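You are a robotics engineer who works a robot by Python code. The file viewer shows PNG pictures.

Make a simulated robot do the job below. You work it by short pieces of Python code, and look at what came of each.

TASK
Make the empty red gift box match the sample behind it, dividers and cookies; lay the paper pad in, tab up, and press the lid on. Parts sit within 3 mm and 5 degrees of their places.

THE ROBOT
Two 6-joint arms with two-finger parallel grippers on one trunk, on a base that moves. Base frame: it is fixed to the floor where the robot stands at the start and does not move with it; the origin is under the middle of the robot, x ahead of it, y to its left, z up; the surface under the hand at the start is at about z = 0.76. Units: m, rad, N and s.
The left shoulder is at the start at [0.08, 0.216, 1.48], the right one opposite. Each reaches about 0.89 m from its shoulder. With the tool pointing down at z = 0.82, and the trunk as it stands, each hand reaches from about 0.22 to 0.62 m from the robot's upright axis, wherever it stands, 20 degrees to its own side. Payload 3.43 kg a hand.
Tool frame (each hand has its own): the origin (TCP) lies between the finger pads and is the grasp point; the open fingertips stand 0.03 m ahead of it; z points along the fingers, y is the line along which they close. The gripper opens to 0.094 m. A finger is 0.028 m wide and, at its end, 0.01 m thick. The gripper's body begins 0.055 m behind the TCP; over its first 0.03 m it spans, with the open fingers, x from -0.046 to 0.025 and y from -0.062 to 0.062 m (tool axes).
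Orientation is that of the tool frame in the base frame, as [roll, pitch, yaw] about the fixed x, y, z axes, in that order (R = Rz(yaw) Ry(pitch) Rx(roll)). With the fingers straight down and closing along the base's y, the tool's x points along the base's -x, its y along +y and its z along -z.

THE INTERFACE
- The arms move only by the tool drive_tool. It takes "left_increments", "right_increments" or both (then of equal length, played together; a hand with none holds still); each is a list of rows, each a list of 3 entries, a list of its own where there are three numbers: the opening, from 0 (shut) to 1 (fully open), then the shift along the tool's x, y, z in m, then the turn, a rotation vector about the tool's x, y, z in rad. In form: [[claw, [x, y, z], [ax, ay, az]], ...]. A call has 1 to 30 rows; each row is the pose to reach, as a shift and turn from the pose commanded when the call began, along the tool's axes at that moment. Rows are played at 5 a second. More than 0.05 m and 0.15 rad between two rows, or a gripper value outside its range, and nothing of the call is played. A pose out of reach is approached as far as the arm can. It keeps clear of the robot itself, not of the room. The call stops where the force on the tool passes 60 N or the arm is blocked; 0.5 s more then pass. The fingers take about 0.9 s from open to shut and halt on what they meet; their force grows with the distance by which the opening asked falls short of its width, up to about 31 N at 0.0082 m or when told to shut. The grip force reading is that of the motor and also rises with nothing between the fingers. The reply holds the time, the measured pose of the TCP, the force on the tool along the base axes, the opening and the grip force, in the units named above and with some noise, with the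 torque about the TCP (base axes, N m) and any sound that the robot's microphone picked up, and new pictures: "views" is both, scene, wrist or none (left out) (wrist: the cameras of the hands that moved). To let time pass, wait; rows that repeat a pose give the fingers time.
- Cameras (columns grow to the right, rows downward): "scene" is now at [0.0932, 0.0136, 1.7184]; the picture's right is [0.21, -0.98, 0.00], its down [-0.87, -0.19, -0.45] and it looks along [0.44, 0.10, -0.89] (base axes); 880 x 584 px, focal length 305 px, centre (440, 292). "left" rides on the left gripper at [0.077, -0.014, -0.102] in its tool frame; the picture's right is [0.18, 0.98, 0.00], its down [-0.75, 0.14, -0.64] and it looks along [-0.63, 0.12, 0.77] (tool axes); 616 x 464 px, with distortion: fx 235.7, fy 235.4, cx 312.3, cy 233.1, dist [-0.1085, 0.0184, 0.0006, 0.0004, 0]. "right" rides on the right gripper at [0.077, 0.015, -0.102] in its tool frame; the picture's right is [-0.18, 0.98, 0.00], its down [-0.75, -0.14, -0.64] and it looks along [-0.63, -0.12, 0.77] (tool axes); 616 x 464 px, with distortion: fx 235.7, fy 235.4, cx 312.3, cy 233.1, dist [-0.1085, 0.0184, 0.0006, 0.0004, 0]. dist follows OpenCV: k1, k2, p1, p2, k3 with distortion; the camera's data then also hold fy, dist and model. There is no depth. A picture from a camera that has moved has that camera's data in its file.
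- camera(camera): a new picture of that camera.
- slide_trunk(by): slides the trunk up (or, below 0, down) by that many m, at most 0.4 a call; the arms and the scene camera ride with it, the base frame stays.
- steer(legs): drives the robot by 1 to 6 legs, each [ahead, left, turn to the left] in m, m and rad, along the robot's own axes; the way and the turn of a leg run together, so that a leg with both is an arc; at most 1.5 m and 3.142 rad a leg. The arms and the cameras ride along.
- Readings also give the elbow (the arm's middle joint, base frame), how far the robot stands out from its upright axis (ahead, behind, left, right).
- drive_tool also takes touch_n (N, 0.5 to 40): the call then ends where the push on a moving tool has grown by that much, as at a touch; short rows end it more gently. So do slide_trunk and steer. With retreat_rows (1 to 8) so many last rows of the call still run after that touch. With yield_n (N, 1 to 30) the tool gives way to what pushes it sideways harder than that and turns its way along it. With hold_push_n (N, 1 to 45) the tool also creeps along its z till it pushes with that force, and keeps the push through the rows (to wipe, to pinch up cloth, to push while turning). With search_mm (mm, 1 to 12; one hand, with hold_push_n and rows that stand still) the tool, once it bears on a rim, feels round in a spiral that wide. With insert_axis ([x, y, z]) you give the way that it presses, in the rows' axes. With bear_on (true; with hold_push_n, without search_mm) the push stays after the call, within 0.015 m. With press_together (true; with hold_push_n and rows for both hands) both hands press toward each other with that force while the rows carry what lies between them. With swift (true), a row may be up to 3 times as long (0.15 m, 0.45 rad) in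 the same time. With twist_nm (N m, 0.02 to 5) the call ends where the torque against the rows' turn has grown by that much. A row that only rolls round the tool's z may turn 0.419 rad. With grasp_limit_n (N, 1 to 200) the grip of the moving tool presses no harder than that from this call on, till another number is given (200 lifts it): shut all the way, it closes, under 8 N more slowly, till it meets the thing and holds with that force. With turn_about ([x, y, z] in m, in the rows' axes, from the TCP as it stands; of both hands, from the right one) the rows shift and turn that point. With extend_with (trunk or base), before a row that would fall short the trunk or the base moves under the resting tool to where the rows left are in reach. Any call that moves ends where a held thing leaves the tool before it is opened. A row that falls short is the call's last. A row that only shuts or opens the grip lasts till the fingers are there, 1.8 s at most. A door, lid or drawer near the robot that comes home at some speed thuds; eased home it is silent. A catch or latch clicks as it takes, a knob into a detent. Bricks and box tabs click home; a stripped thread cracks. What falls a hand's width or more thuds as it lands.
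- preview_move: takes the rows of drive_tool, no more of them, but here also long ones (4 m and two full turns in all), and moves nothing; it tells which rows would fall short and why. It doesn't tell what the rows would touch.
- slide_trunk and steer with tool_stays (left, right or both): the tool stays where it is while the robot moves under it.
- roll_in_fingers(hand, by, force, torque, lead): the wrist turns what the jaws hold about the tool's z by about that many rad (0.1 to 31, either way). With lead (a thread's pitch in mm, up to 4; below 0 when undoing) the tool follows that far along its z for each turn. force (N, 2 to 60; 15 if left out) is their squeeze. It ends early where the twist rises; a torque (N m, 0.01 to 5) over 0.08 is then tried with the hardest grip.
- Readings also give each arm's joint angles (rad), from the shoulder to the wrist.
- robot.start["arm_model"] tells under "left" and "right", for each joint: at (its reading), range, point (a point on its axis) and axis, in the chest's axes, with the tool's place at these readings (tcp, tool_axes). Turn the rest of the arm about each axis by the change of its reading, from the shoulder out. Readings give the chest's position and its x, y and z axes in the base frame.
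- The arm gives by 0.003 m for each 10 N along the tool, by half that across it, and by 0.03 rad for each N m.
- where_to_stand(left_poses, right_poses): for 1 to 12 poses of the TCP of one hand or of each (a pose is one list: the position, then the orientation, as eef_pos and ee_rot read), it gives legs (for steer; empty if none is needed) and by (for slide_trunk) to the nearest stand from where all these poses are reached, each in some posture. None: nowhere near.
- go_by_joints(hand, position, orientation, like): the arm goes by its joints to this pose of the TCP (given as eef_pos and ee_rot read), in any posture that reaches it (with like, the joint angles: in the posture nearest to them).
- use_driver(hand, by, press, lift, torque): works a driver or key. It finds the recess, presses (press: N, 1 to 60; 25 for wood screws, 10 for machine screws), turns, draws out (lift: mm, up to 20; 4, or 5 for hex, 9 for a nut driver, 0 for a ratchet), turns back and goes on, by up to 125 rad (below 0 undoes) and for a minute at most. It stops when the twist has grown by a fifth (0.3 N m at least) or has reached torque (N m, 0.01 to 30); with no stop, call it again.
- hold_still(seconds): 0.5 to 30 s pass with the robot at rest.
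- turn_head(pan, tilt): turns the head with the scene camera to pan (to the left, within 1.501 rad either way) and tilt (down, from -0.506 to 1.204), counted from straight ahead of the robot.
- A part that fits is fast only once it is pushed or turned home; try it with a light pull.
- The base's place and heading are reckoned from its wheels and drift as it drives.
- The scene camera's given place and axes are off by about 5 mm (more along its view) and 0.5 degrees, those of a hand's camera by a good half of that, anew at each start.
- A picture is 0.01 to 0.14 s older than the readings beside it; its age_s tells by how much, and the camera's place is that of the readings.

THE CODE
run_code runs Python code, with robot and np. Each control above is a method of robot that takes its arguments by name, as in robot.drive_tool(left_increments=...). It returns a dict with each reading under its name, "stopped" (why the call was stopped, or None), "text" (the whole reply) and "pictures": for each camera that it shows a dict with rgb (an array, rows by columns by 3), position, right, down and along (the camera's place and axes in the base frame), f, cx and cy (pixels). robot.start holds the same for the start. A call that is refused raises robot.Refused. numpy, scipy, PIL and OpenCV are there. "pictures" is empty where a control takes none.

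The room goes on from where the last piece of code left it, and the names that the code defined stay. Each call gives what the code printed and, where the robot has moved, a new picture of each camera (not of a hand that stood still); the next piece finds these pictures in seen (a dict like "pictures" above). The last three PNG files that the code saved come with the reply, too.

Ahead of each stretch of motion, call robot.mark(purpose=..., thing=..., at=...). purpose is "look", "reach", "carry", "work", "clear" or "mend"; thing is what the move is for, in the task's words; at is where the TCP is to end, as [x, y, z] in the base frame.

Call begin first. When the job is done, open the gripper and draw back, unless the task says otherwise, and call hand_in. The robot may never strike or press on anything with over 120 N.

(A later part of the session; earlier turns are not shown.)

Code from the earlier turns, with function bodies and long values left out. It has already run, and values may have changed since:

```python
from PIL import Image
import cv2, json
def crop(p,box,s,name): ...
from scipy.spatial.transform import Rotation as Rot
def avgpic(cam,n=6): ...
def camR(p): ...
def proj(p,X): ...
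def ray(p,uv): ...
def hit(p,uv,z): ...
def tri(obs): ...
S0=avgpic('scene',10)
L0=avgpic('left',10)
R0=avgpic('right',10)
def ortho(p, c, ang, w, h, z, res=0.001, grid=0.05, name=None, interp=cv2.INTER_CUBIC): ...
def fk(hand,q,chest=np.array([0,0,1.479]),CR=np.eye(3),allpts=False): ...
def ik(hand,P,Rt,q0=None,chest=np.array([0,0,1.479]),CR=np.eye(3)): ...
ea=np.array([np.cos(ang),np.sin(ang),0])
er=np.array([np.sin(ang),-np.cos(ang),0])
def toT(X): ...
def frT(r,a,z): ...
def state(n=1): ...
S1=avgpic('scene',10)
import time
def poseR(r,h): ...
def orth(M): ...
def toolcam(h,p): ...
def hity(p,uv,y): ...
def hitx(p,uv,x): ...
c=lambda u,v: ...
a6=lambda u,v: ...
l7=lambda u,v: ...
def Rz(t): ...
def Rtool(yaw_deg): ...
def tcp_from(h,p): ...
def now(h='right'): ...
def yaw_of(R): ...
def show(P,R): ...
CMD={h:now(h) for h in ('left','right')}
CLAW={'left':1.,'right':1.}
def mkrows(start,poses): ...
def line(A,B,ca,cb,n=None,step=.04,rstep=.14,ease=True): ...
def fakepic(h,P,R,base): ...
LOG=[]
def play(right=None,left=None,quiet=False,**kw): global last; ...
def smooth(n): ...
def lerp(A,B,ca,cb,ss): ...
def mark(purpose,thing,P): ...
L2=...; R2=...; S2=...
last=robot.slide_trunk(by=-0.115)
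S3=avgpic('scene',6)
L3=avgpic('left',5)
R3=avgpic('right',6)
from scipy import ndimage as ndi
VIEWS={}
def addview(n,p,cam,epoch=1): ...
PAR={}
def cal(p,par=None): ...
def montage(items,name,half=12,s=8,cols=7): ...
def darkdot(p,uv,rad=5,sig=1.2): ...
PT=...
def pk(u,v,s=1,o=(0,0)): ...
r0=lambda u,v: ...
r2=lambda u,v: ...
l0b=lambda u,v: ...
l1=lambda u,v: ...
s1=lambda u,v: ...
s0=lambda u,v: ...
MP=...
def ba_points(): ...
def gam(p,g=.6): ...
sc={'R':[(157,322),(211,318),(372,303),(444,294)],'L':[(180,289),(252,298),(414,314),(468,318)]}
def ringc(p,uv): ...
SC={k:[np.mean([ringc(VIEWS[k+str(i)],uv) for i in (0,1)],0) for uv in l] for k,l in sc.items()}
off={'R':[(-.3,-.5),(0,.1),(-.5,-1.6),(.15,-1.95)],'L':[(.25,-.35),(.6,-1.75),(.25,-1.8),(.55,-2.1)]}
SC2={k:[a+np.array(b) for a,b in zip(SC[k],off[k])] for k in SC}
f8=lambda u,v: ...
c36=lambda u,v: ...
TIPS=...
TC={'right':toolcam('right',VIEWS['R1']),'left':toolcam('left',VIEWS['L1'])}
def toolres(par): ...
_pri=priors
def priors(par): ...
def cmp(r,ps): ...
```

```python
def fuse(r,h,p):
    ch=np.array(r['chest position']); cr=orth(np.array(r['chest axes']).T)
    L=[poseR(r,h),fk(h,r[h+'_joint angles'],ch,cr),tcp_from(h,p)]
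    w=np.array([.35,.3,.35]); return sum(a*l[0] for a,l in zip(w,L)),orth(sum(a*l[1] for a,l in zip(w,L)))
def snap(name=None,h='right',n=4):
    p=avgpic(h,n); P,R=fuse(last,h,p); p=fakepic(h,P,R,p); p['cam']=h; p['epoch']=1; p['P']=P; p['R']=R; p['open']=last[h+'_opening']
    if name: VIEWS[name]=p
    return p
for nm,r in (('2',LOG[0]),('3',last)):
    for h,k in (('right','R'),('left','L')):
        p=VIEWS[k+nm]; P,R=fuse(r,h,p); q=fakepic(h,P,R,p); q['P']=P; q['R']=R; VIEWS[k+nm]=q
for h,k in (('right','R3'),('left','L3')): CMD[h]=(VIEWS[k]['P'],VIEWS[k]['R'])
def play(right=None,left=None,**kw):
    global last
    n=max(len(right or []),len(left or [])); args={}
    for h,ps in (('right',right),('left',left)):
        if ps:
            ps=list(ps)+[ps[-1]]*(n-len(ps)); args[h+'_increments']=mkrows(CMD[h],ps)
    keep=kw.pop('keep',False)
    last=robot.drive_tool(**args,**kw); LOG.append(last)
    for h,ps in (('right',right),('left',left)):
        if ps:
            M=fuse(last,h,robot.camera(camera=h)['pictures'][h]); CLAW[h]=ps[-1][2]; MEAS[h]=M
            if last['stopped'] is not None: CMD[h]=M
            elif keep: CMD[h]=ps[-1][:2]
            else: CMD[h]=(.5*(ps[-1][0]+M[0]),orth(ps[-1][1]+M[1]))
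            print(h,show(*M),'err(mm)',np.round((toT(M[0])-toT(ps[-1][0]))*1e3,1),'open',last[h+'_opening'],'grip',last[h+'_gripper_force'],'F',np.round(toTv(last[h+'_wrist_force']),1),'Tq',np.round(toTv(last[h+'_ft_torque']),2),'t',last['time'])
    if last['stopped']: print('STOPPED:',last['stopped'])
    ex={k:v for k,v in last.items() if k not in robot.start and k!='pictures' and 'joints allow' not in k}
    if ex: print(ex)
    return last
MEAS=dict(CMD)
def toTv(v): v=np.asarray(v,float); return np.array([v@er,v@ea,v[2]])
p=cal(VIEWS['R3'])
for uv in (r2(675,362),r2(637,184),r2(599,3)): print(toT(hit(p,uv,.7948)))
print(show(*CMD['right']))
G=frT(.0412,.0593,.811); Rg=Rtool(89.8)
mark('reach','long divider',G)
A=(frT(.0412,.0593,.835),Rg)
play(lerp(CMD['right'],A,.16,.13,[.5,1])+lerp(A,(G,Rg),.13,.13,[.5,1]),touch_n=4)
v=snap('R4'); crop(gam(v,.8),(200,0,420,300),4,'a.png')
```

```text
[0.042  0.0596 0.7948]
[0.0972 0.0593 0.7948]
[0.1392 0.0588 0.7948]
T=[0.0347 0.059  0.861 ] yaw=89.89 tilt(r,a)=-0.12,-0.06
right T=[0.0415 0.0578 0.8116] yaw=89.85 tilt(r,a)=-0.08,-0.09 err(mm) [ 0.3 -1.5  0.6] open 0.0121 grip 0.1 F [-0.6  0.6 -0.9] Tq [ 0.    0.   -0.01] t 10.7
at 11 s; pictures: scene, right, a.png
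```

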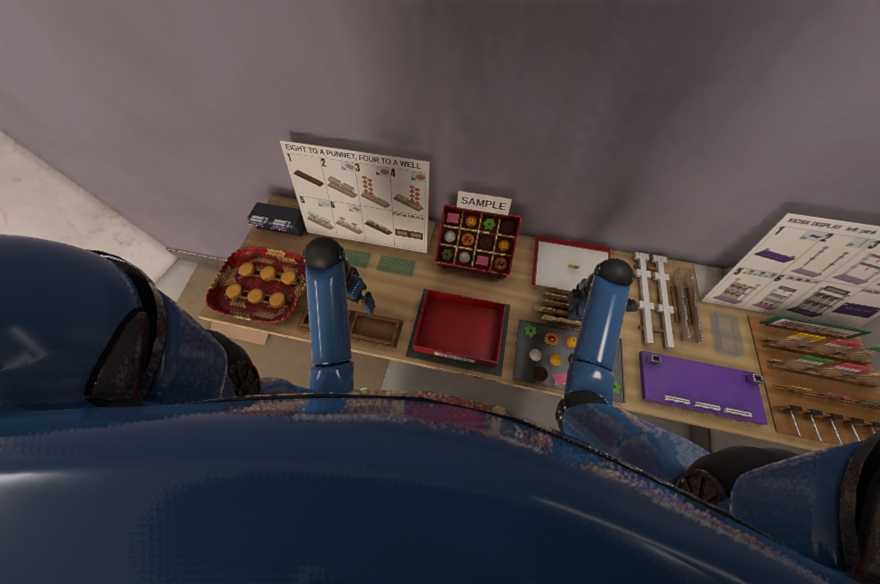

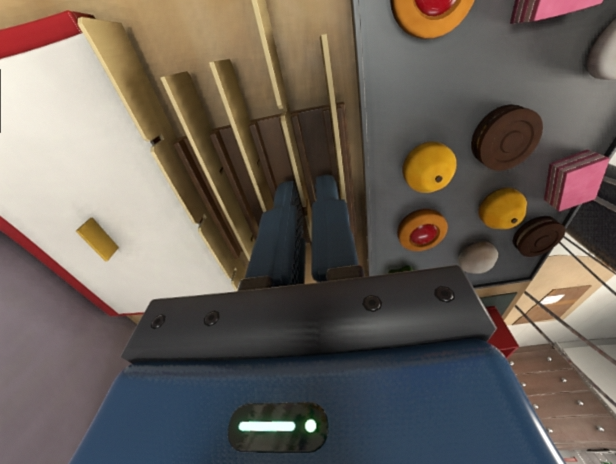

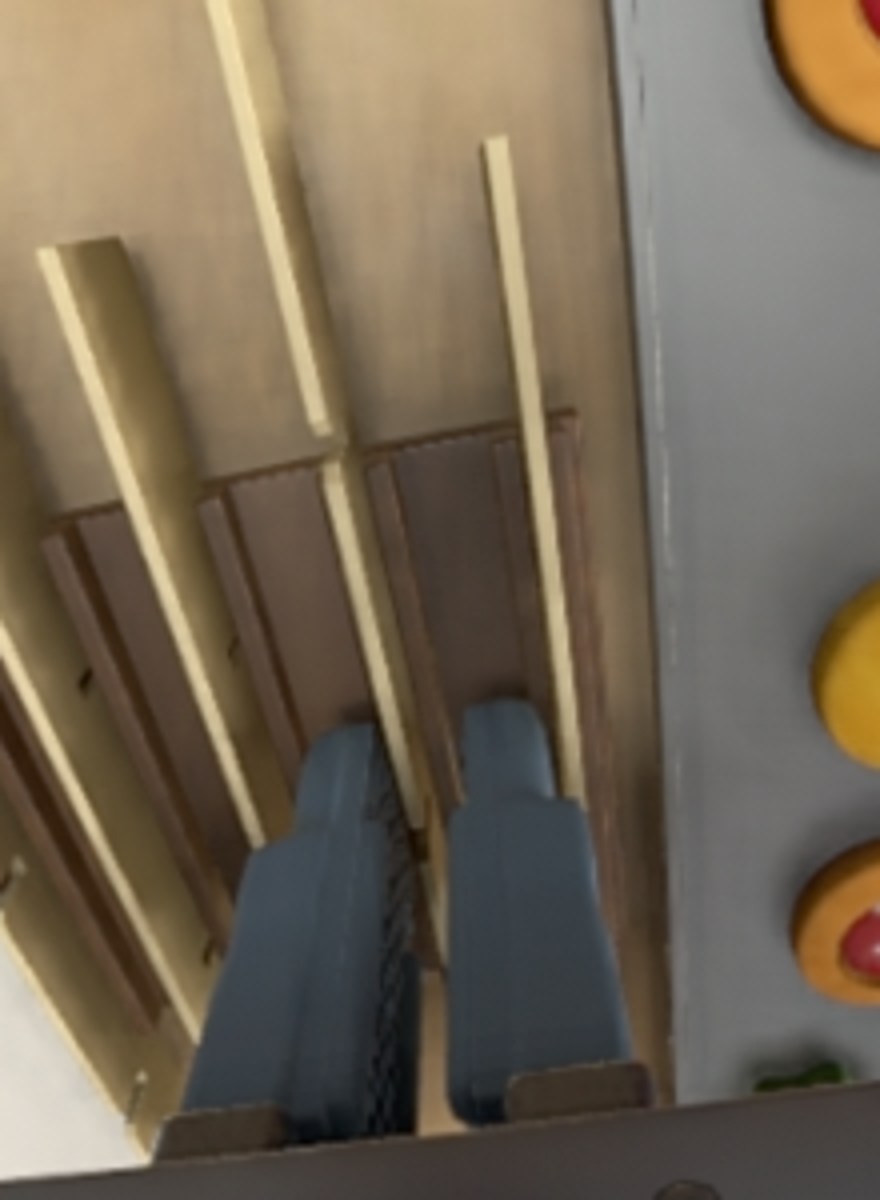

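```python
def tool_pt(p,uv,z=None,y=None):
    q=cal(toolcam(p['cam'],p)); return hit(q,uv,z) if z is not None else hity(q,uv,y)
g4=lambda u,v:pk(u,v,4,(200,0))
for uv in [g4(220,3),g4(319,433),g4(329,462),g4(417,828),g4(428,862)]: print(tool_pt(v,uv,z=.8116-.7948))
MP['l1a']['R4']=g4(324,447); MP['l1m']['R4']=g4(422,845); MP['s1R']['R4']=g4(495,139); MP['s2R']['R4']=g4(46,249)
for k,uv in (('Y1',(439,179)),('Y2',(514,219))): PT[k]['R4']=darkdot(v,uv,3,1.6)
for k in ('l1a','l1m','s1R','s2R'): 
    X,e=tri([(cal(VIEWS[n]),uv) for n,uv in MP[k].items()]); print(k,toT(X),e)
```

```text
[ 0.0987 -0.0011  0.0168]
[ 0.0585 -0.0018  0.0168]
[ 0.0552 -0.0015  0.0168]
[ 0.0027 -0.0019  0.0168]
[-0.0037 -0.0016  0.0168]
l1a [0.0973 0.0599 0.7936] [array([-0.1, -0. ]), array([-0.2, -0.6]), array([-0.8, -0.1]), array([-0.4,  2.1])]
l1m [0.0407 0.06   0.7941] [array([-0.4,  0.3]), array([ 0.1, -0.6]), array([-0.2,  1.3]), array([-0.5, -0.1])]
s1R [0.1235 0.0356 0.7946] [array([0.2, 0.1]), array([-0.4, -0.3]), array([ 0.5, -0.2]), array([-0.4, -0.3]), array([-1.1,  2. ])]
s2R [0.1238 0.0832 0.7949] [array([ 0. , -0.2]), array([-0.3, -0.3]), array([ 0. , -0.3]), array([-0.8,  0.1]), array([-0. ,  1.8])]
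at 11 s; pictures: none, as the robot has not moved
```

```python
P,R=CMD['right']; P2=P+ea*.0015
play([(P2,R,.06),(P2,R,0),(P2,R,0)])
v=snap('R5'); crop(gam(v,.7),(230,60,390,300),5,'a.png')
```

```text
right T=[0.0421 0.0597 0.8117] yaw=89.85 tilt(r,a)=0.37,0.11 err(mm) [ 0.8 -0.3  0.3] open 0.0014 grip 30.6 F [-0.4  2.3  0.5] Tq [ 0.08  0.03 -0.05] t 11.5
{'left_mean force': [-0.02, -0.05, -0.07], 'right_mean force': [1.7, -0.06, -0.01]}
at 12 s; pictures: scene, right, a.png
```

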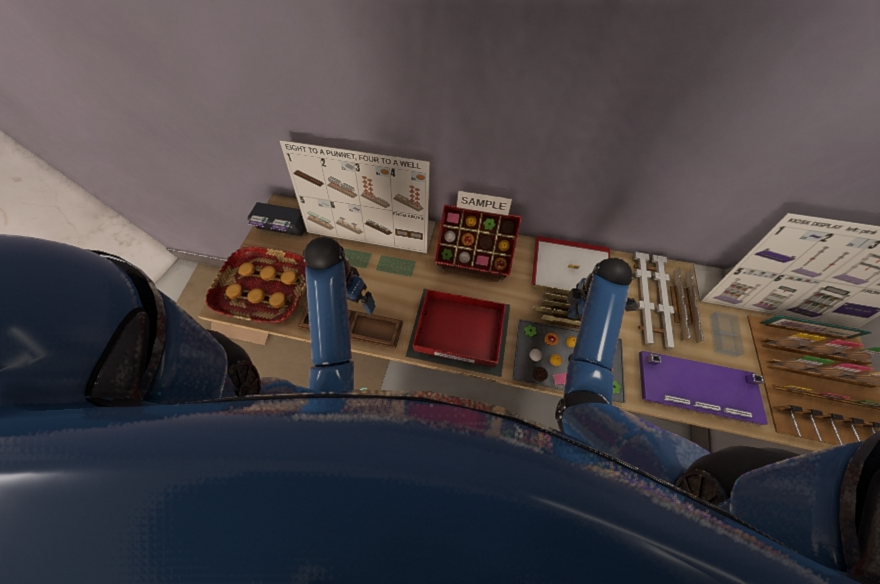

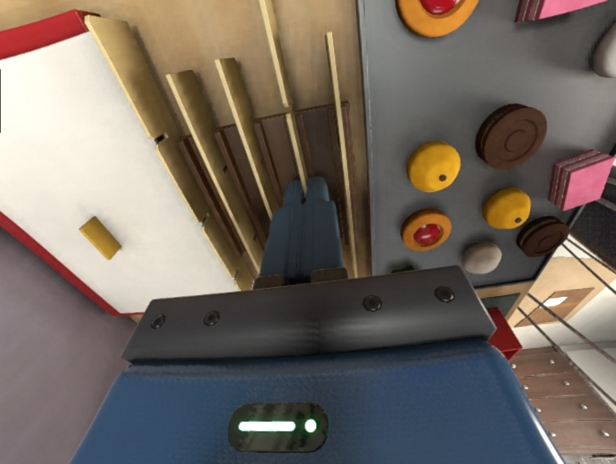

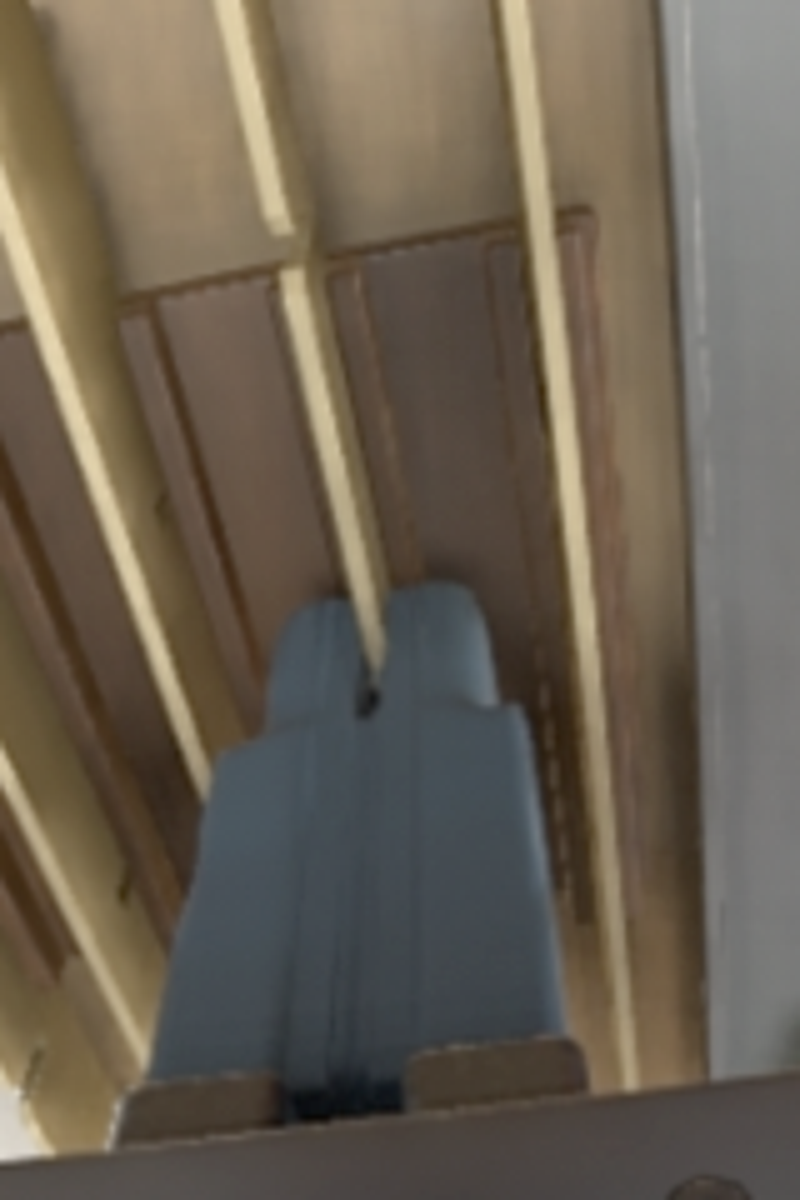

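```python
def arc(A,B,ca,cb,ztop,n=None,up=.025,down=.025,step=.036,rstep=.125,cs=(0,1),hs=None):
    # flowing pick/place path: rise, travel, sink, with rounded corners
    (Pa,Ra),(Pb,Rb)=A,B; rv=Rot.from_matrix(Rb@Ra.T).as_rotvec(); th=np.linalg.norm(rv)
    za,zb=Pa[2],Pb[2]; ztop=max(ztop,za,zb)
    up=min(up,ztop-za); down=min(down,ztop-zb)
    D=np.linalg.norm((Pb-Pa)[:2]); De=max(D,th*step/rstep,1e-6)
    ra=ztop-za-up; rb=ztop-zb-down; ha=min(max(ra,1e-4)*1.2,De/2); hb=min(max(rb,1e-4)*1.2,De/2)
    t=np.linspace(0,np.pi/2,40)
    pts=[(0,za),(0,za+up)]+[(ha*(1-np.cos(x)),za+up+ra*np.sin(x)) for x in t]+[(De-hb*(1-np.sin(x)),zb+down+rb*np.cos(x)) for x in t]+[(De,zb)]
    pts=np.array(pts); L=np.r_[0,np.cumsum(np.linalg.norm(np.diff(pts,axis=0),axis=1))]
    if n is None: n=int(np.ceil(L[-1]/step*1.15))+1
    k=np.arange(n)+.5; w=np.minimum(1,np.minimum(k/2+.15,(n-k)/2+.15)); ss=np.cumsum(w)/w.sum()*L[-1]
    out=[]
    for s in ss:
        u=np.interp(s,L,pts[:,0])/De; z=np.interp(s,L,pts[:,1]); P=Pa+(Pb-Pa)*u; P[2]=z
        cu=np.clip((s/L[-1]-cs[0])/(cs[1]-cs[0]),0,1)
        out.append((P,Rot.from_rotvec(rv*u).as_matrix()@Ra,ca+(cb-ca)*cu))
    return out
def pv(right=None,left=None):
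    a={h+'_increments':mkrows(CMD[h],ps) for h,ps in (('right',right),('left',left)) if ps}
    t=robot.preview_move(**a)['text']
    if t!='every row is in reach': print('PREVIEW:',t); return False
    return True
H=(frT(-.235,-.02,.885),Rtool(89.5))
rows=arc(CMD['right'],H,0,0,.885,up=.04)
print(np.array([toT(r[0]) for r in rows]))
if pv(rows):
    mark('carry','long divider',frT(-.27,-.019,.812))
    play(rows)
    v=snap('R6',n=6); crop(gam(v,.7),(0,0,616,330),2.3,'a.png')
```

```text
[[ 0.0417  0.0599  0.8234]
 [ 0.0417  0.0599  0.8502]
 [ 0.0295  0.0564  0.876 ]
 [ 0.0028  0.0486  0.885 ]
 [-0.0259  0.0404  0.885 ]
 [-0.0545  0.0321  0.885 ]
 [-0.0832  0.0238  0.885 ]
 [-0.1118  0.0156  0.885 ]
 [-0.1405  0.0073  0.885 ]
 [-0.1691 -0.001   0.885 ]
 [-0.1978 -0.0092  0.885 ]
 [-0.2235 -0.0167  0.885 ]
 [-0.235  -0.02    0.885 ]]
right T=[-0.2363 -0.0181  0.8845] yaw=89.37 tilt(r,a)=-0.11,-0.03 err(mm) [-1.3  1.9 -0.5] open 0.0014 grip 30.7 F [ 0.1 -0.3 -0.2] Tq [-0.03 -0.01  0.02] t 14.6
at 15 s; pictures: scene, right, a.png
```

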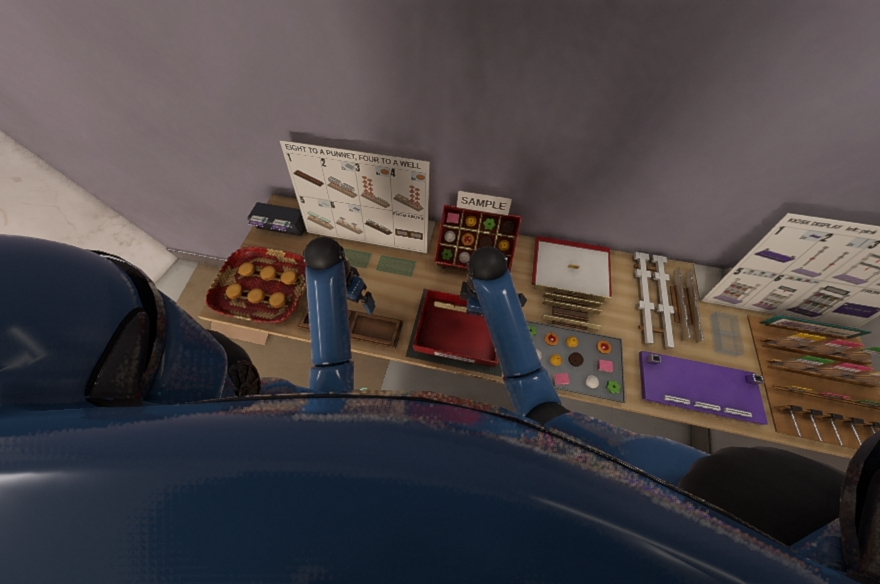

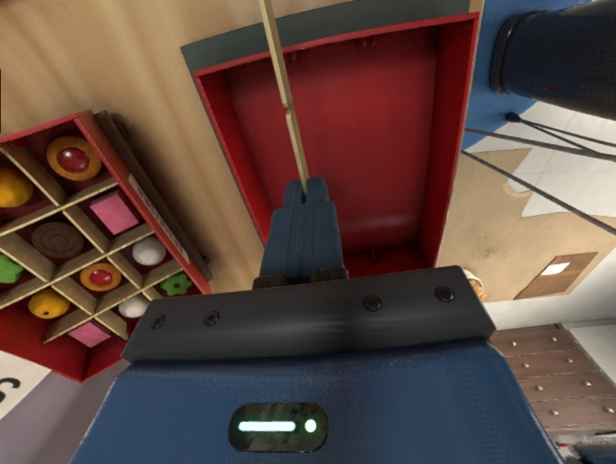

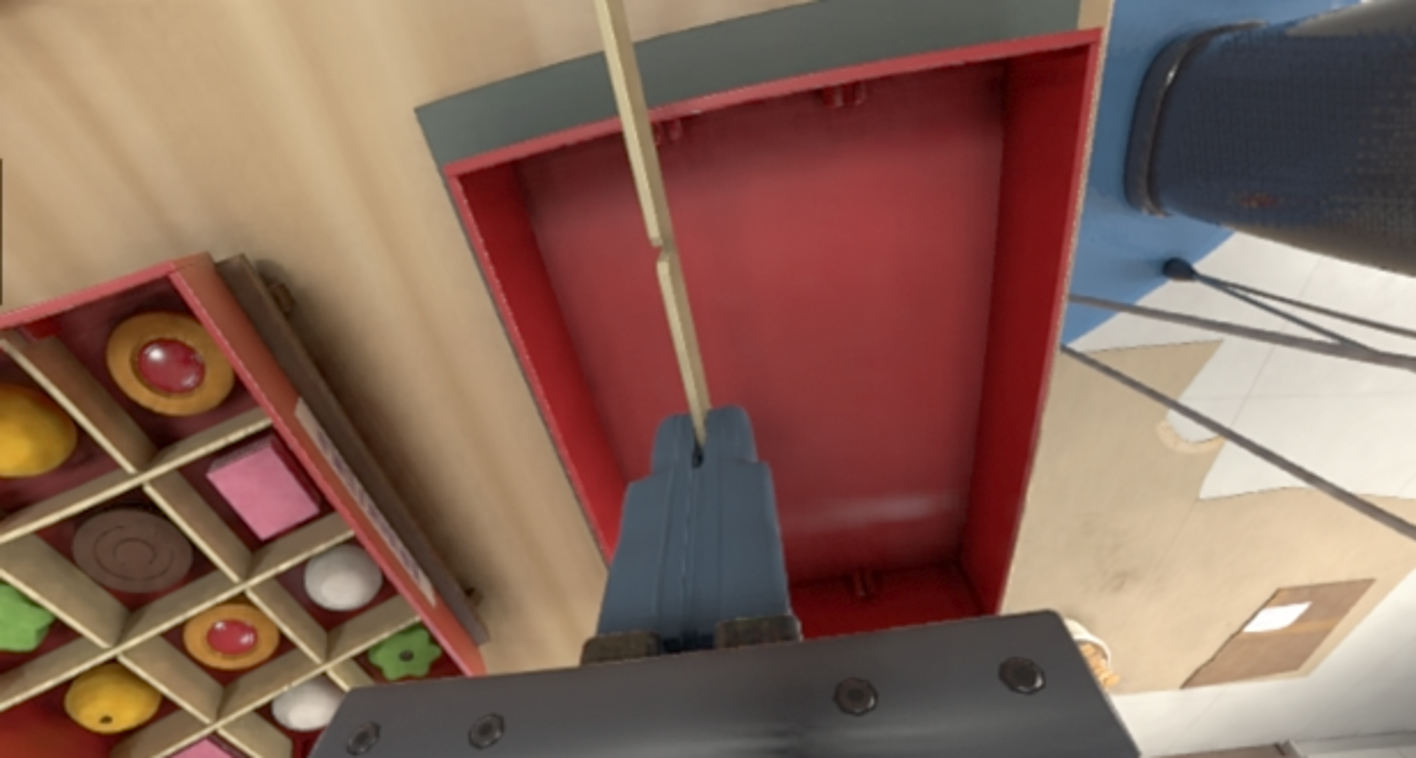

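```python
def redenh(p,lo=30,hi=170):
    g=p['rgb'].astype(float); return np.clip((g-[lo,0,0])*[255/(hi-lo),2.5,2.5],0,255).astype(np.uint8)
crop(redenh(v),(265,20,395,75),10,'a.png'); crop(redenh(v,20,110),(345,230,445,280),10,'b.png')
L6=snap('L6','left',6); S6=addview('S6',avgpic('scene',6),'scene')
crop(gam(L6,.7),(0,20,260,340),3.5,'c.png')
```

```text
at 15 s; pictures: a.png, b.png, c.png
```

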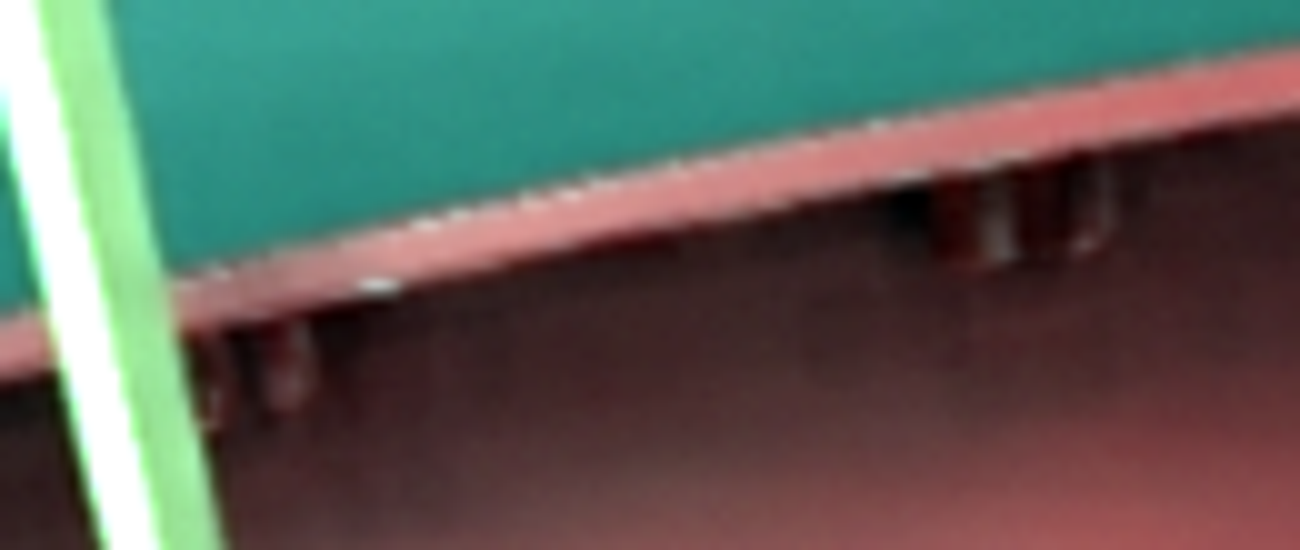

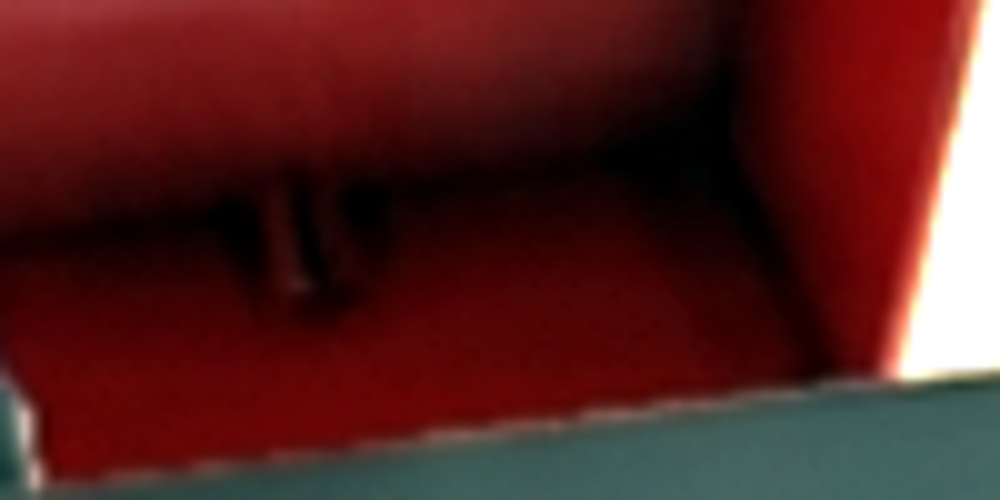

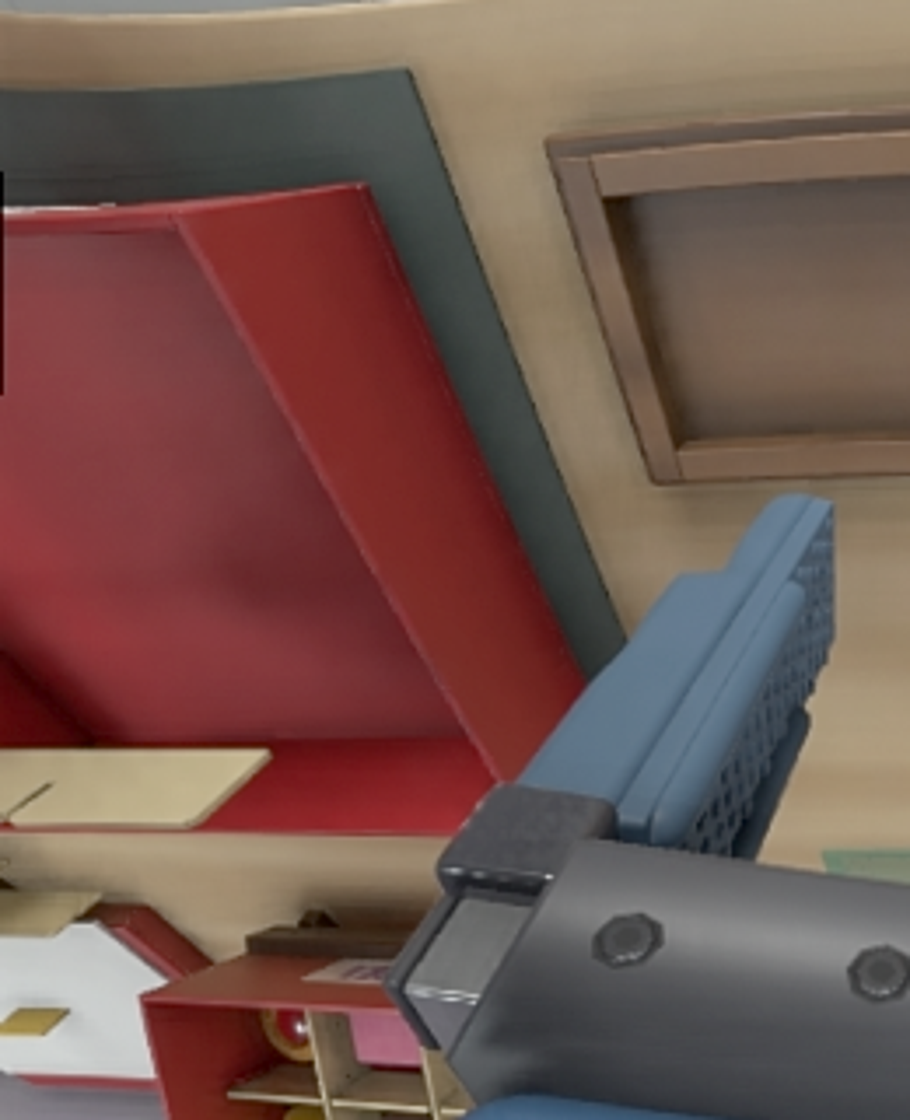

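```python
def camrays(p,uv):
    uv=np.asarray(uv,float).reshape(-1,2); x=(uv[:,0]-p['cx'])/p['f']; y=(uv[:,1]-p['cy'])/p.get('fy',p['f'])
    if 'dist' in p:
        k1,k2,p1,p2,k3=p['dist']; xd,yd=x,y
        for _ in range(60):
            r2=x*x+y*y; g=1+k1*r2+k2*r2*r2+k3*r2**3
            x,y=(xd-2*p1*x*y-p2*(r2+2*x*x))/g,(yd-p1*(r2+2*y*y)-2*p2*x*y)/g
    return np.stack([x,y,np.ones_like(x)],1)
def bluemask(p):
    g=p['rgb'].astype(int); m=(g[...,2]-g[...,0]>12)&(g[...,2]>g[...,1])
    if p['cam']!='scene':
        poly=[(120,360),(150,298),(230,278),(460,262),(500,255),(500,340),(580,464),(60,464)] if p['cam']=='right' else [(108,305),(135,240),(175,255),(490,282),(508,358),(570,464),(45,464)]
        mm=np.zeros(m.shape,np.uint8); cv2.fillPoly(mm,[np.array(poly,np.int32)],1); m|=mm>0
    return ndi.binary_dilation(m,iterations=3)
def find_edge(p,q,A,B,test,rad=3.5,spacing=4,trim=.06,mask=None):
    # samples along projected segment; normal points to the left of A->B in the image; test(c_minus,c_plus)
    ss=np.linspace(trim,1-trim,200); X=A+ss[:,None]*(B-A)
    cc=(X-q['position'])@camR(q).T; ok=(cc[:,2]>.02)&(np.hypot(cc[:,0],cc[:,1])<2.1*cc[:,2])
    if ok.sum()<3: return np.zeros((0,2))
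    uv=proj(q,X[ok]); L=np.r_[0,np.cumsum(np.linalg.norm(np.diff(uv,axis=0),axis=1))]; T=np.gradient(uv,axis=0); T/=np.linalg.norm(T,axis=1)[:,None]
    img=p['rgb'].astype(np.float32); Hh,Ww=img.shape[:2]; out=[]; o=np.arange(-rad-2.5,rad+2.51,.25)
    if mask is None: mask=bluemask(p)
    for l in np.arange(0,L[-1],spacing):
        i=min(np.searchsorted(L,l),len(L)-1); t=T[i]; n=np.array([t[1],-t[0]]); c=uv[i]
        if not(7<c[0]<Ww-7 and 6<c[1]<Hh-6) or mask[int(c[1]),int(c[0])]: continue
        G=(c+o[:,None,None]*n+np.arange(-2,2.1,1)[None,:,None]*t).astype(np.float32)
        pr=cv2.remap(img,G[...,0],G[...,1],cv2.INTER_CUBIC,borderMode=cv2.BORDER_REPLICATE).mean(1)
        best=None
        gr=ndi.gaussian_filter1d(pr,2,axis=0,order=1)
        w=test(None,None); s=np.abs(gr@w); s[np.abs(o)>rad]=0; j=s.argmax()
        if abs(o[j])>=rad-.01 or not test(pr[j-8],pr[j+8]): continue
        d=.5*(s[j-1]-s[j+1])/(s[j-1]-2*s[j]+s[j+1]); out.append(c+(o[j]+.25*d)*n)
    return np.array(out).reshape(-1,2)
isred=lambda c:c[0]>1.55*c[1] and c[0]>35 and c[2]>.62*c[1]
ismat=lambda c:c[0]<1.25*c[1] and c.max()<125
iswood=lambda c:1.08*c[1]<c[0]<1.55*c[1] and c[1]>1.12*c[2]
iswhite=lambda c:c.min()>100 and c.max()<1.3*c.min()
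def T_red(a,b): return np.array([1,-.7,-.3]) if a is None else isred(a)!=isred(b)
def T_mat(a,b): return np.array([.6,.4,0]) if a is None else (ismat(a) and iswood(b)) or (ismat(b) and iswood(a))
def T_pad(a,b): return np.array([0,.6,.4]) if a is None else (iswhite(a) and isred(b)) or (iswhite(b) and isred(a))
def rect(par,k,z):
    c,s=np.cos(par[k+'t']),np.sin(par[k+'t'])
    return np.array([frT(par[k+'r']+c*x*par[k+'L']-s*y*par[k+'W'],par[k+'a']+s*x*par[k+'L']+c*y*par[k+'W'],z) for x,y in [(-1,-1),(1,-1),(1,1),(-1,1)]])
def verts(par,k):
    return np.vstack([rect(par,k,par[k+'z1']),rect(par,k,par[k+'z0'] if k+'z0' in par else par[k+'z1'])])
def sil_edges(V,C):
    faces={'top':[0,1,2,3],'bot':[4,7,6,5],0:[0,4,5,1],1:[1,5,6,2],2:[2,6,7,3],3:[3,7,4,0]}; cen=V.mean(0); cnt={}
    for f in faces.values():
        fc=V[f].mean(0); vis=(C-fc)@(fc-cen)>0
        if vis:
            for i in range(4): e=tuple(sorted((f[i],f[(i+1)%4]))); cnt[e]=cnt.get(e,0)+1
    return [e for e,n in cnt.items() if n==1]
PAR.update(br=-.2698,ba=-.0468,bt=-.005,bL=.114,bW=.086,bz1=.8155,bz0=.765,
  mr=-.270,ma=-.0445,mt=0.,mL=.135,mW=.1095,mz1=.7645,
  lr=.0422,la=.2365,lt=-.003,lL=.1175,lW=.0895,lz1=.778,lz0=.762,
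  pr=.0418,pa=.2225,pt=-.015,pL=.1093,pW=.081,pz1=.782)
VP={}
def calv(n,par=None,vp=None):
    q=cal(VIEWS[n],par); d=(vp or VP).get(n)
    if d is not None:
        q['position']=q['position']+d[:3]; R=camR(q)@Rot.from_rotvec(d[3:]).as_matrix().T; q['right'],q['down'],q['along']=R
    return q
EDG={}
def detect(n,keys,rad=3):
    p=VIEWS[n]; q=calv(n); m=bluemask(p)
    for k in keys:
        V=verts(PAR,k)
        es=sil_edges(V,q['position']) if k in 'bl' else [(0,1),(1,2),(2,3),(0,3)]
        for e in es:
            pts=find_edge(p,q,V[e[0]],V[e[1]],dict(b=T_red,l=T_red,m=T_mat,p=T_pad)[k],rad=rad,mask=m)
            if len(pts)>=3: EDG[(n,k,e)]=(pts,camrays(p,pts))
            else: EDG.pop((n,k,e),None)
def draw_edges(ns,name,s=2):
    ims=[]
    for n in ns:
        im=cv2.resize(gam(VIEWS[n],.75)['rgb'][:464,:616] if n[0]!='S' else gam(VIEWS[n],.7)['rgb'][120:584,130:746],None,fx=s,fy=s,interpolation=cv2.INTER_CUBIC)
        o=np.array([130,120]) if n[0]=='S' else 0
        for (m,k,e),(pts,_) in EDG.items():
            if m==n:
                for u in (pts-o+.5)*s: cv2.circle(im,(int(u[0]),int(u[1])),1,(0,255,255),-1)
        ims.append(im[:int(340*s)])
    while len(ims)%2: ims.append(ims[0]*0)
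    Image.fromarray(np.vstack([np.hstack(ims[i:i+2]) for i in range(0,len(ims),2)])).save(name)
USE={'R0':'bm','L0':'bmlp','R1':'bmlp','L1':'bm','R2':'bmlp','L2':'bm','L3':'bm','R3':'lp','R4':'lp','R6':'bm','S1':'bm','S3':'bmlp','S0':'bmlp'}
for n,k in USE.items(): detect(n,k,3.5)
draw_edges(['R0','L0','R1','L1','R2','L2','R6','L3'],'a.png',1.2)
```

```text
at 15 s; pictures: a.png
```

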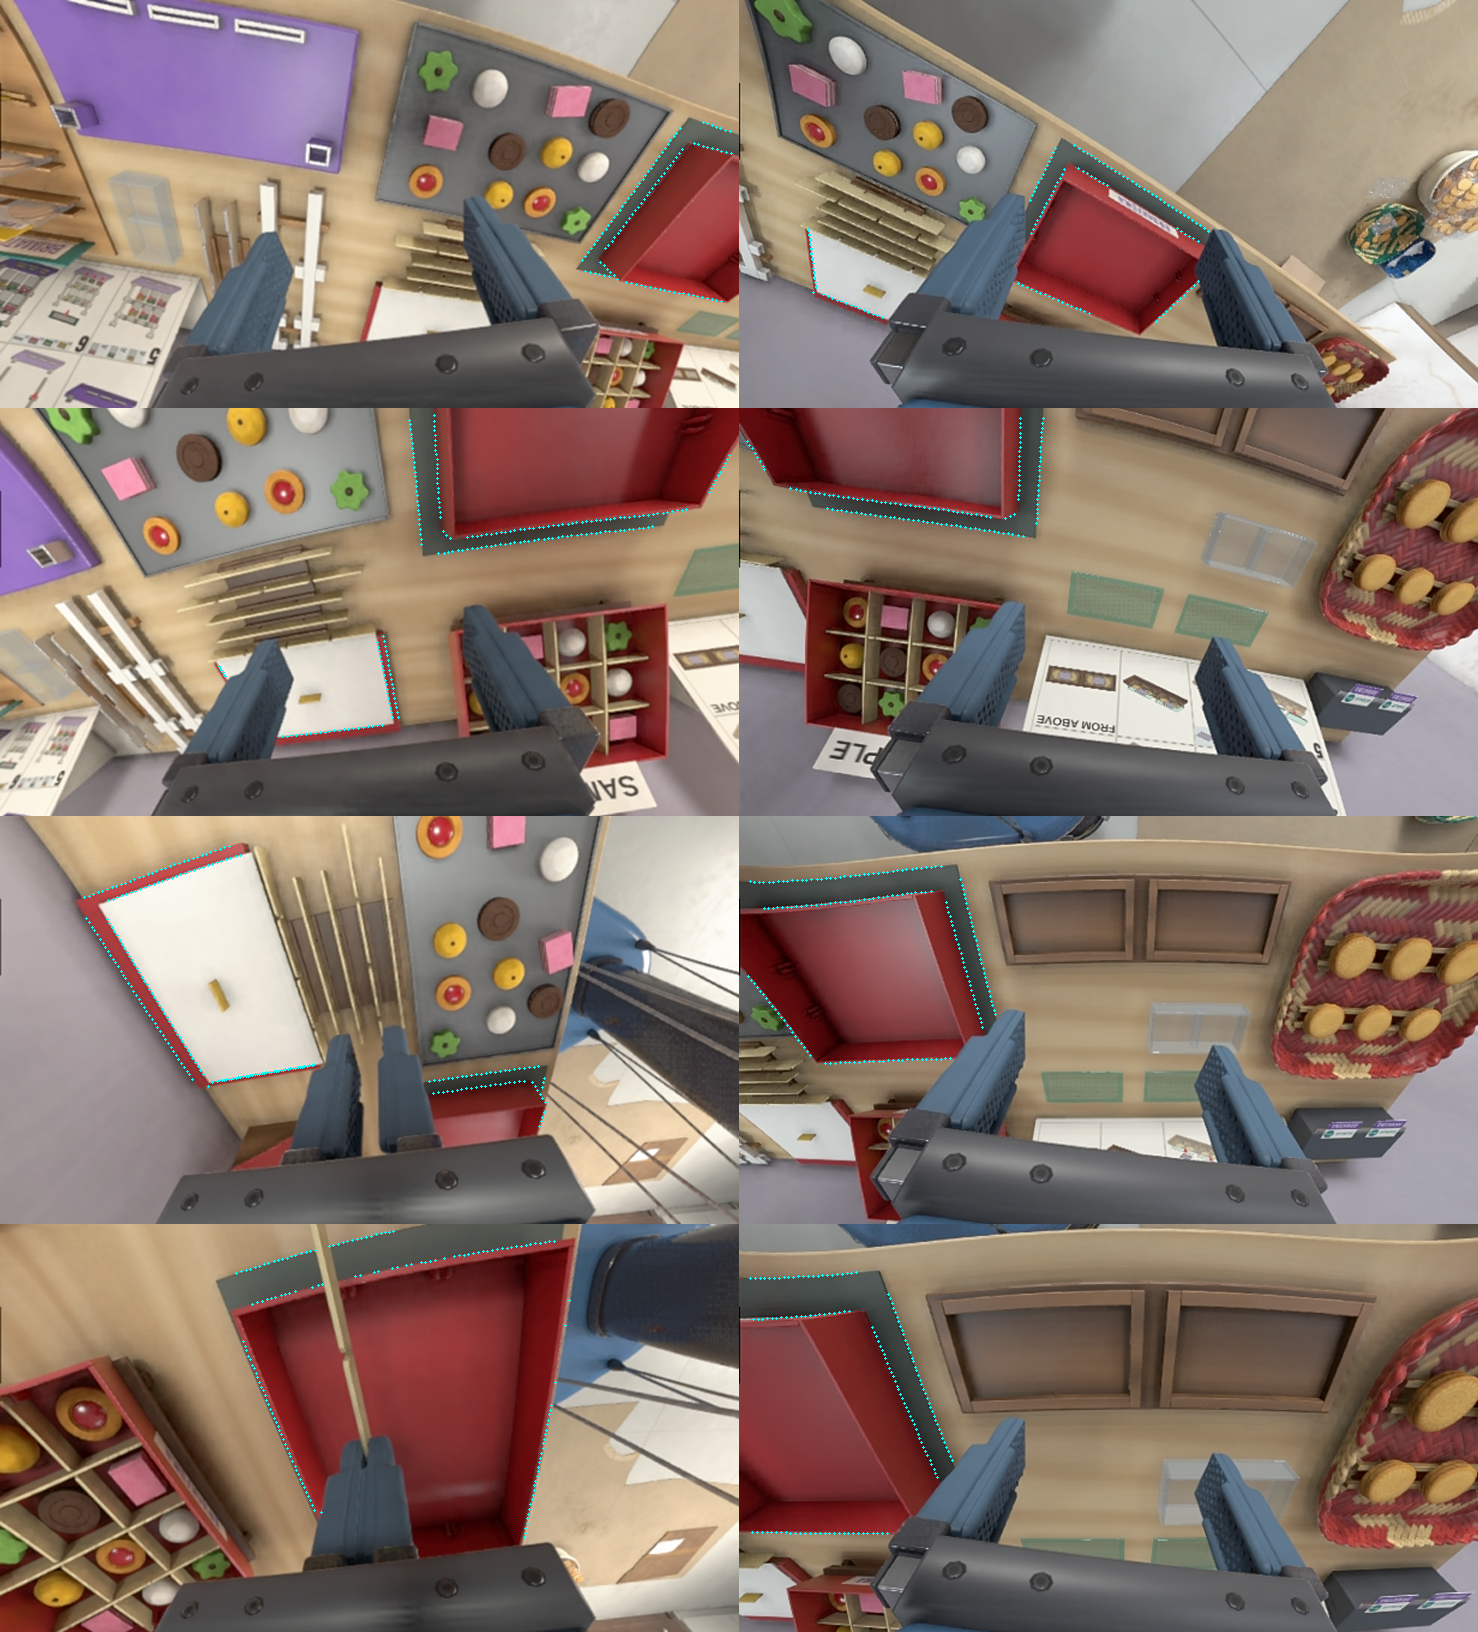

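```python
from scipy.sparse import lil_matrix
def edge_res(q,V,e,rays):
    R=camR(q); a=R@(V[e[0]]-q['position']); b=R@(V[e[1]]-q['position']); n=np.cross(a,b); n/=np.hypot(n[0],n[1])
    return rays@n*q['f']
def ba(free=None,views=None,points=True,verbose=True):
    names=list(PAR) if free is None else free
    allp={**PT,**{k:MP[k] for k in MP if k[0] in 'st' or k[:2] in('l1','l2')}} if points else {}
    pn=list(allp); ek=[k for k in EDG if views is None or k[0] in views]
    vs=sorted({k[0] for k in ek}|{v for k in pn for v in allp[k]})
    X0=np.array([tri([(calv(v),uv) for v,uv in allp[k].items()])[0] for k in pn]).reshape(-1,3)
    sig={v:(np.r_[[.0005]*3,[.001]*3] if 'P' in VIEWS[v] else np.r_[[.0009]*3,[.0015]*3]) for v in vs}
    nn=len(names); nv=6*len(vs); P0=dict(PAR)
    def f(x):
        par=dict(PAR); par.update(zip(names,x)); vp=dict(zip(vs,x[nn:nn+nv].reshape(-1,6))); X=x[nn+nv:].reshape(-1,3)
        C={v:calv(v,par,vp) for v in vs}; V={k:verts(par,k) for k in {k[1] for k in ek}}
        r=[(proj(C[v],X[i])-uv)/(.25 if k in PT else .6) for i,k in enumerate(pn) for v,uv in allp[k].items()]
        r+=[edge_res(C[n],V[k],e,EDG[(n,k,e)][1])/(.3*np.sqrt(max(1,len(EDG[(n,k,e)][1])/3))) for n,k,e in ek]
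        r+=[vp[v]/sig[v] for v in vs]+[[(par[n]-P0[n])/.02 for n in names]]
        return np.r_[np.concatenate(r),priors(par) if free is None else []]
    x0=np.r_[[PAR[n] for n in names],np.concatenate([VP.get(v,np.zeros(6)) for v in vs]),X0.ravel()]
    x=x0
    for it in range(5):
        r=f(x); w=1/np.sqrt(np.sqrt(1+(r/1.5)**2))
        J=np.stack([(f(x+np.eye(len(x))[i]*1e-6)-r)/1e-6 for i in range(len(x))],1) if it in(0,2) else J
        x=x-np.linalg.lstsq(J*w[:,None],r*w,rcond=None)[0]
    PAR.update(zip(names,map(float,x))); VP.update(zip(vs,x[nn:nn+nv].reshape(-1,6))); X=x[nn+nv:].reshape(-1,3)
    sd=np.sqrt(np.diag(np.linalg.inv((J*w[:,None]).T@(J*w[:,None]))))
    print(' '.join('%s=%.1f(%.1f)'%(n,PAR[n]*1e3,sd[i]*1e3) for i,n in enumerate(names)))
    if verbose:
        for v in vs:
            print(v,np.round(VP[v]*1e3,1),' '.join('%s%d%d:%.1f/%.1f'%(k,*e,rr.mean(),rr.std()) for n,k,e in ek if n==v for rr in [edge_res(calv(n),verts(PAR,k),e,EDG[(n,k,e)][1])]))
    return dict(zip(pn,X))
t=time.time(); XP=ba(verbose=False)
for n,k in USE.items(): detect(n,k,2.2)
XP=ba(); print(time.time()-t)
for k,X in XP.items(): print(k,toT(X))
```

```text
scenetx=9.0(2.4) scenety=1.5(2.5) scenetz=-5.0(1.8) scenerx=4.0(2.6) scenery=7.1(2.5) scenerz=-7.9(1.6) lefttx=-2.2(0.2) leftty=-0.5(0.7) lefttz=3.5(1.0) leftrx=0.8(1.5) leftry=-1.6(1.0) leftrz=1.9(1.0) righttx=2.1(0.3) rightty=-1.9(0.7) righttz=3.1(1.0) rightrx=2.3(1.1) rightry=-2.4(1.1) rightrz=2.6(1.0) e0x=-2.1(0.8) e0y=-4.0(0.8) e0t=-1.6(1.3) sx=23.7(0.7) sz=-64.5(1.1) sy1=39.9(0.6) sy2=21.9(0.3) tipx=13.8(0.3) tipg=1.2(0.3) tipz=29.4(0.9) br=-270.6(0.4) ba=-46.0(0.4) bt=-4.1(1.2) bL=114.9(0.2) bW=86.4(0.1) bz1=813.3(1.1) bz0=763.8(1.1) mr=-270.5(0.4) ma=-43.8(0.4) mt=-4.1(1.3) mL=135.3(0.2) mW=109.9(0.2) mz1=761.2(1.1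) lr=42.0(0.5) la=240.5(0.6) lt=-0.6(1.6) lL=116.9(0.3) lW=91.1(0.2) lz1=771.9(1.2) lz0=775.2(4.3) pr=40.3(0.5) pa=223.3(14.1) pt=-3.7(1.6) pL=109.6(0.2) pW=81.8(14.1) pz1=777.1(1.2)
scenetx=13.1(2.4) scenety=2.4(2.4) scenetz=-5.7(1.8) scenerx=3.2(2.5) scenery=11.7(2.5) scenerz=-6.4(1.6) lefttx=-2.1(0.2) leftty=-0.6(0.7) lefttz=3.5(1.0) leftrx=1.2(1.5) leftry=-1.1(1.0) leftrz=1.8(1.0) righttx=1.9(0.3) rightty=-2.0(0.7) righttz=3.2(1.0) rightrx=2.8(1.0) rightry=-3.7(1.1) rightrz=2.0(1.0) e0x=-2.4(0.8) e0y=-4.1(0.8) e0t=-1.4(1.3) sx=24.1(0.7) sz=-64.7(1.1) sy1=39.7(0.6) sy2=21.8(0.3) tipx=13.8(0.3) tipg=1.2(0.3) tipz=29.5(0.9) br=-270.7(0.4) ba=-46.1(0.4) bt=-4.8(1.2) bL=114.9(0.2) bW=86.4(0.1) bz1=813.5(1.1) bz0=764.1(1.1) mr=-270.7(0.4) ma=-43.8(0.4) mt=-4.4(1.3) mL=135.2(0.2) mW=110.0(0.2) mz1=761.4(1.1) lr=41.8(0.5) la=240.3(14.1) lt=1.5(1.4) lL=116.8(0.2) lW=91.0(14.1) lz1=771.5(1.2) lz0=772.5(1.2) pr=39.9(0.5) pa=223.5(14.1) pt=-3.8(1.6) pL=109.9(0.2) pW=82.0(14.1) pz1=776.2(1.2)
L0 [-0.1 -0.5  0.3  0.5 -0.2  0. ] b23:0.0/0.1 b03:0.2/0.1 b45:0.1/0.1 b56:-0.4/0.1 m01:-0.2/0.1 m12:0.1/0.1 l12:-1.4/1.2 p12:1.4/0.1 p23:0.3/0.1 l67:-0.2/0.1 l56:-0.0/1.4
L1 [-0.2  0.1 -0.4  0.2 -0.1 -0.2] b12:0.0/0.2 b23:0.1/0.1 b37:-0.1/0.0 b47:0.0/0.1 m23:-0.0/0.1 m03:-0.1/0.1
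L2 [ 0.2  0.   0.3 -0.3 -0.1  0.1] b12:0.0/0.1 b23:-0.1/0.2 b45:-0.0/0.3 b47:0.1/0.1 m01:-0.0/0.2 m03:-0.0/0.1
L3 [ 0.  -0.2  0.1  0.1  0.  -0.1] b23:0.0/0.3 b45:0.0/0.3 b47:-0.0/0.1 m01:0.0/0.3 m03:0.0/0.1
R0 [ 0.4  0.7 -0.2  0.5  1.  -1.3] b23:0.1/0.1 b15:0.2/0.1 b56:0.0/0.1 b26:0.2/0.3 m01:-0.1/0.1 m12:0.1/0.1 m23:0.2/0.0
R1 [-0.6  0.3  0.4 -0.4 -0.4 -2.7] b23:0.3/0.1 b03:0.0/0.1 b56:0.1/0.2 b26:0.1/0.1 m12:0.2/0.1 m23:-0.1/0.1 l12:-1.7/0.0 l47:-1.1/0.3 p12:1.2/0.0 p23:0.0/0.1 p03:1.1/0.1 l03:-1.0/0.3
R2 [-0.3  0.4  0.5  0.1 -3.4  1.1] b01:-0.0/0.2 b15:-0.2/0.3 b56:0.1/0.1 m01:0.4/0.0 m12:0.1/0.1 l12:0.0/0.2 l23:0.0/0.2 l03:0.4/0.7 p12:0.0/0.1 p23:0.5/0.0 p03:-0.4/0.1 l47:0.7/0.7 l67:-0.4/0.1 l56:-0.2/0.2
R3 [ 0.1 -0.3  0.2 -0.5  0.5  0.3] l12:0.3/0.2 l23:0.1/0.2 l03:-0.3/0.9 p12:0.1/0.1 p23:-0.1/0.1 p03:-0.2/0.1 l47:0.2/0.9 l67:0.1/0.2 l56:-0.4/0.2
R4 [ 0.3  0.1 -0.8  0.2  2.2 -0. ] l12:-0.1/0.1 l23:0.2/0.1 l03:-1.5/1.6 p12:-0.3/0.1 p23:-0.8/0.1 p03:0.3/0.1 l47:-1.5/1.2 l67:0.3/0.2 l56:0.4/0.0
R6 [-0.2  0.1 -0.7  0.5 -0.1  0.2] b01:-0.1/0.7 b12:0.0/0.2 b23:0.1/0.1 m12:-0.1/0.1
S0 [-0.3 -0.2  0.  -0.5 -0.2  0.7] b23:-0.4/0.1 b45:-0.9/1.1 b56:-0.2/0.1 m01:0.0/0.1 m12:-0.2/0.1 l23:-0.1/0.1 l03:0.6/0.1 p23:0.4/0.1 p03:-0.6/0.1 l47:0.4/0.7 l67:-0.3/0.1
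S1 [-0.1  0.2  0.5  0.3 -0.  -2. ] b12:0.4/0.1 b23:-0.3/0.1 b03:-0.3/0.1 b45:-0.8/1.1 m01:0.1/0.1 m12:-0.2/0.1 m03:0.1/0.1
S2 [-0.1 -0.1  0.  -0.2  0.1 -0.1] 
S3 [ 0.3 -0.3 -0.4  0.8 -0.1  1. ] b12:0.2/0.2 b23:-0.5/0.2 b03:-0.3/0.1 b45:-0.8/1.2 m01:0.2/0.1 m12:-0.3/0.2 m03:0.1/0.1 l23:-0.1/0.0 l47:0.8/0.9 p23:0.4/0.1 p03:-0.6/0.1 l67:-0.3/0.1 l03:0.8/0.9
20.90273952484131
Y1 [ 0.0449 -0.0197  0.7872]
Y2 [ 0.0031 -0.0805  0.7871]
G1 [ 0.1538 -0.1218  0.7762]
G2 [-0.0718 -0.0104  0.7761]
s1R [0.1221 0.0361 0.7924]
s2R [0.1222 0.0835 0.7927]
s3R [0.1222 0.1072 0.7934]
l1R [0.1495 0.0597 0.7913]
l2R [0.15   0.1316 0.7913]
l1a [0.096  0.0602 0.7912]
l1m [0.0398 0.0602 0.792 ]
s1L [-0.0436  0.036   0.7934]
s2L [-0.0426  0.0842  0.7927]
s3L [-0.0424  0.1075  0.7933]
tabR [0.0568 0.223  0.7932]
tabL [0.0246 0.2231 0.7935]
at 15 s; pictures: none, as the robot has not moved
```

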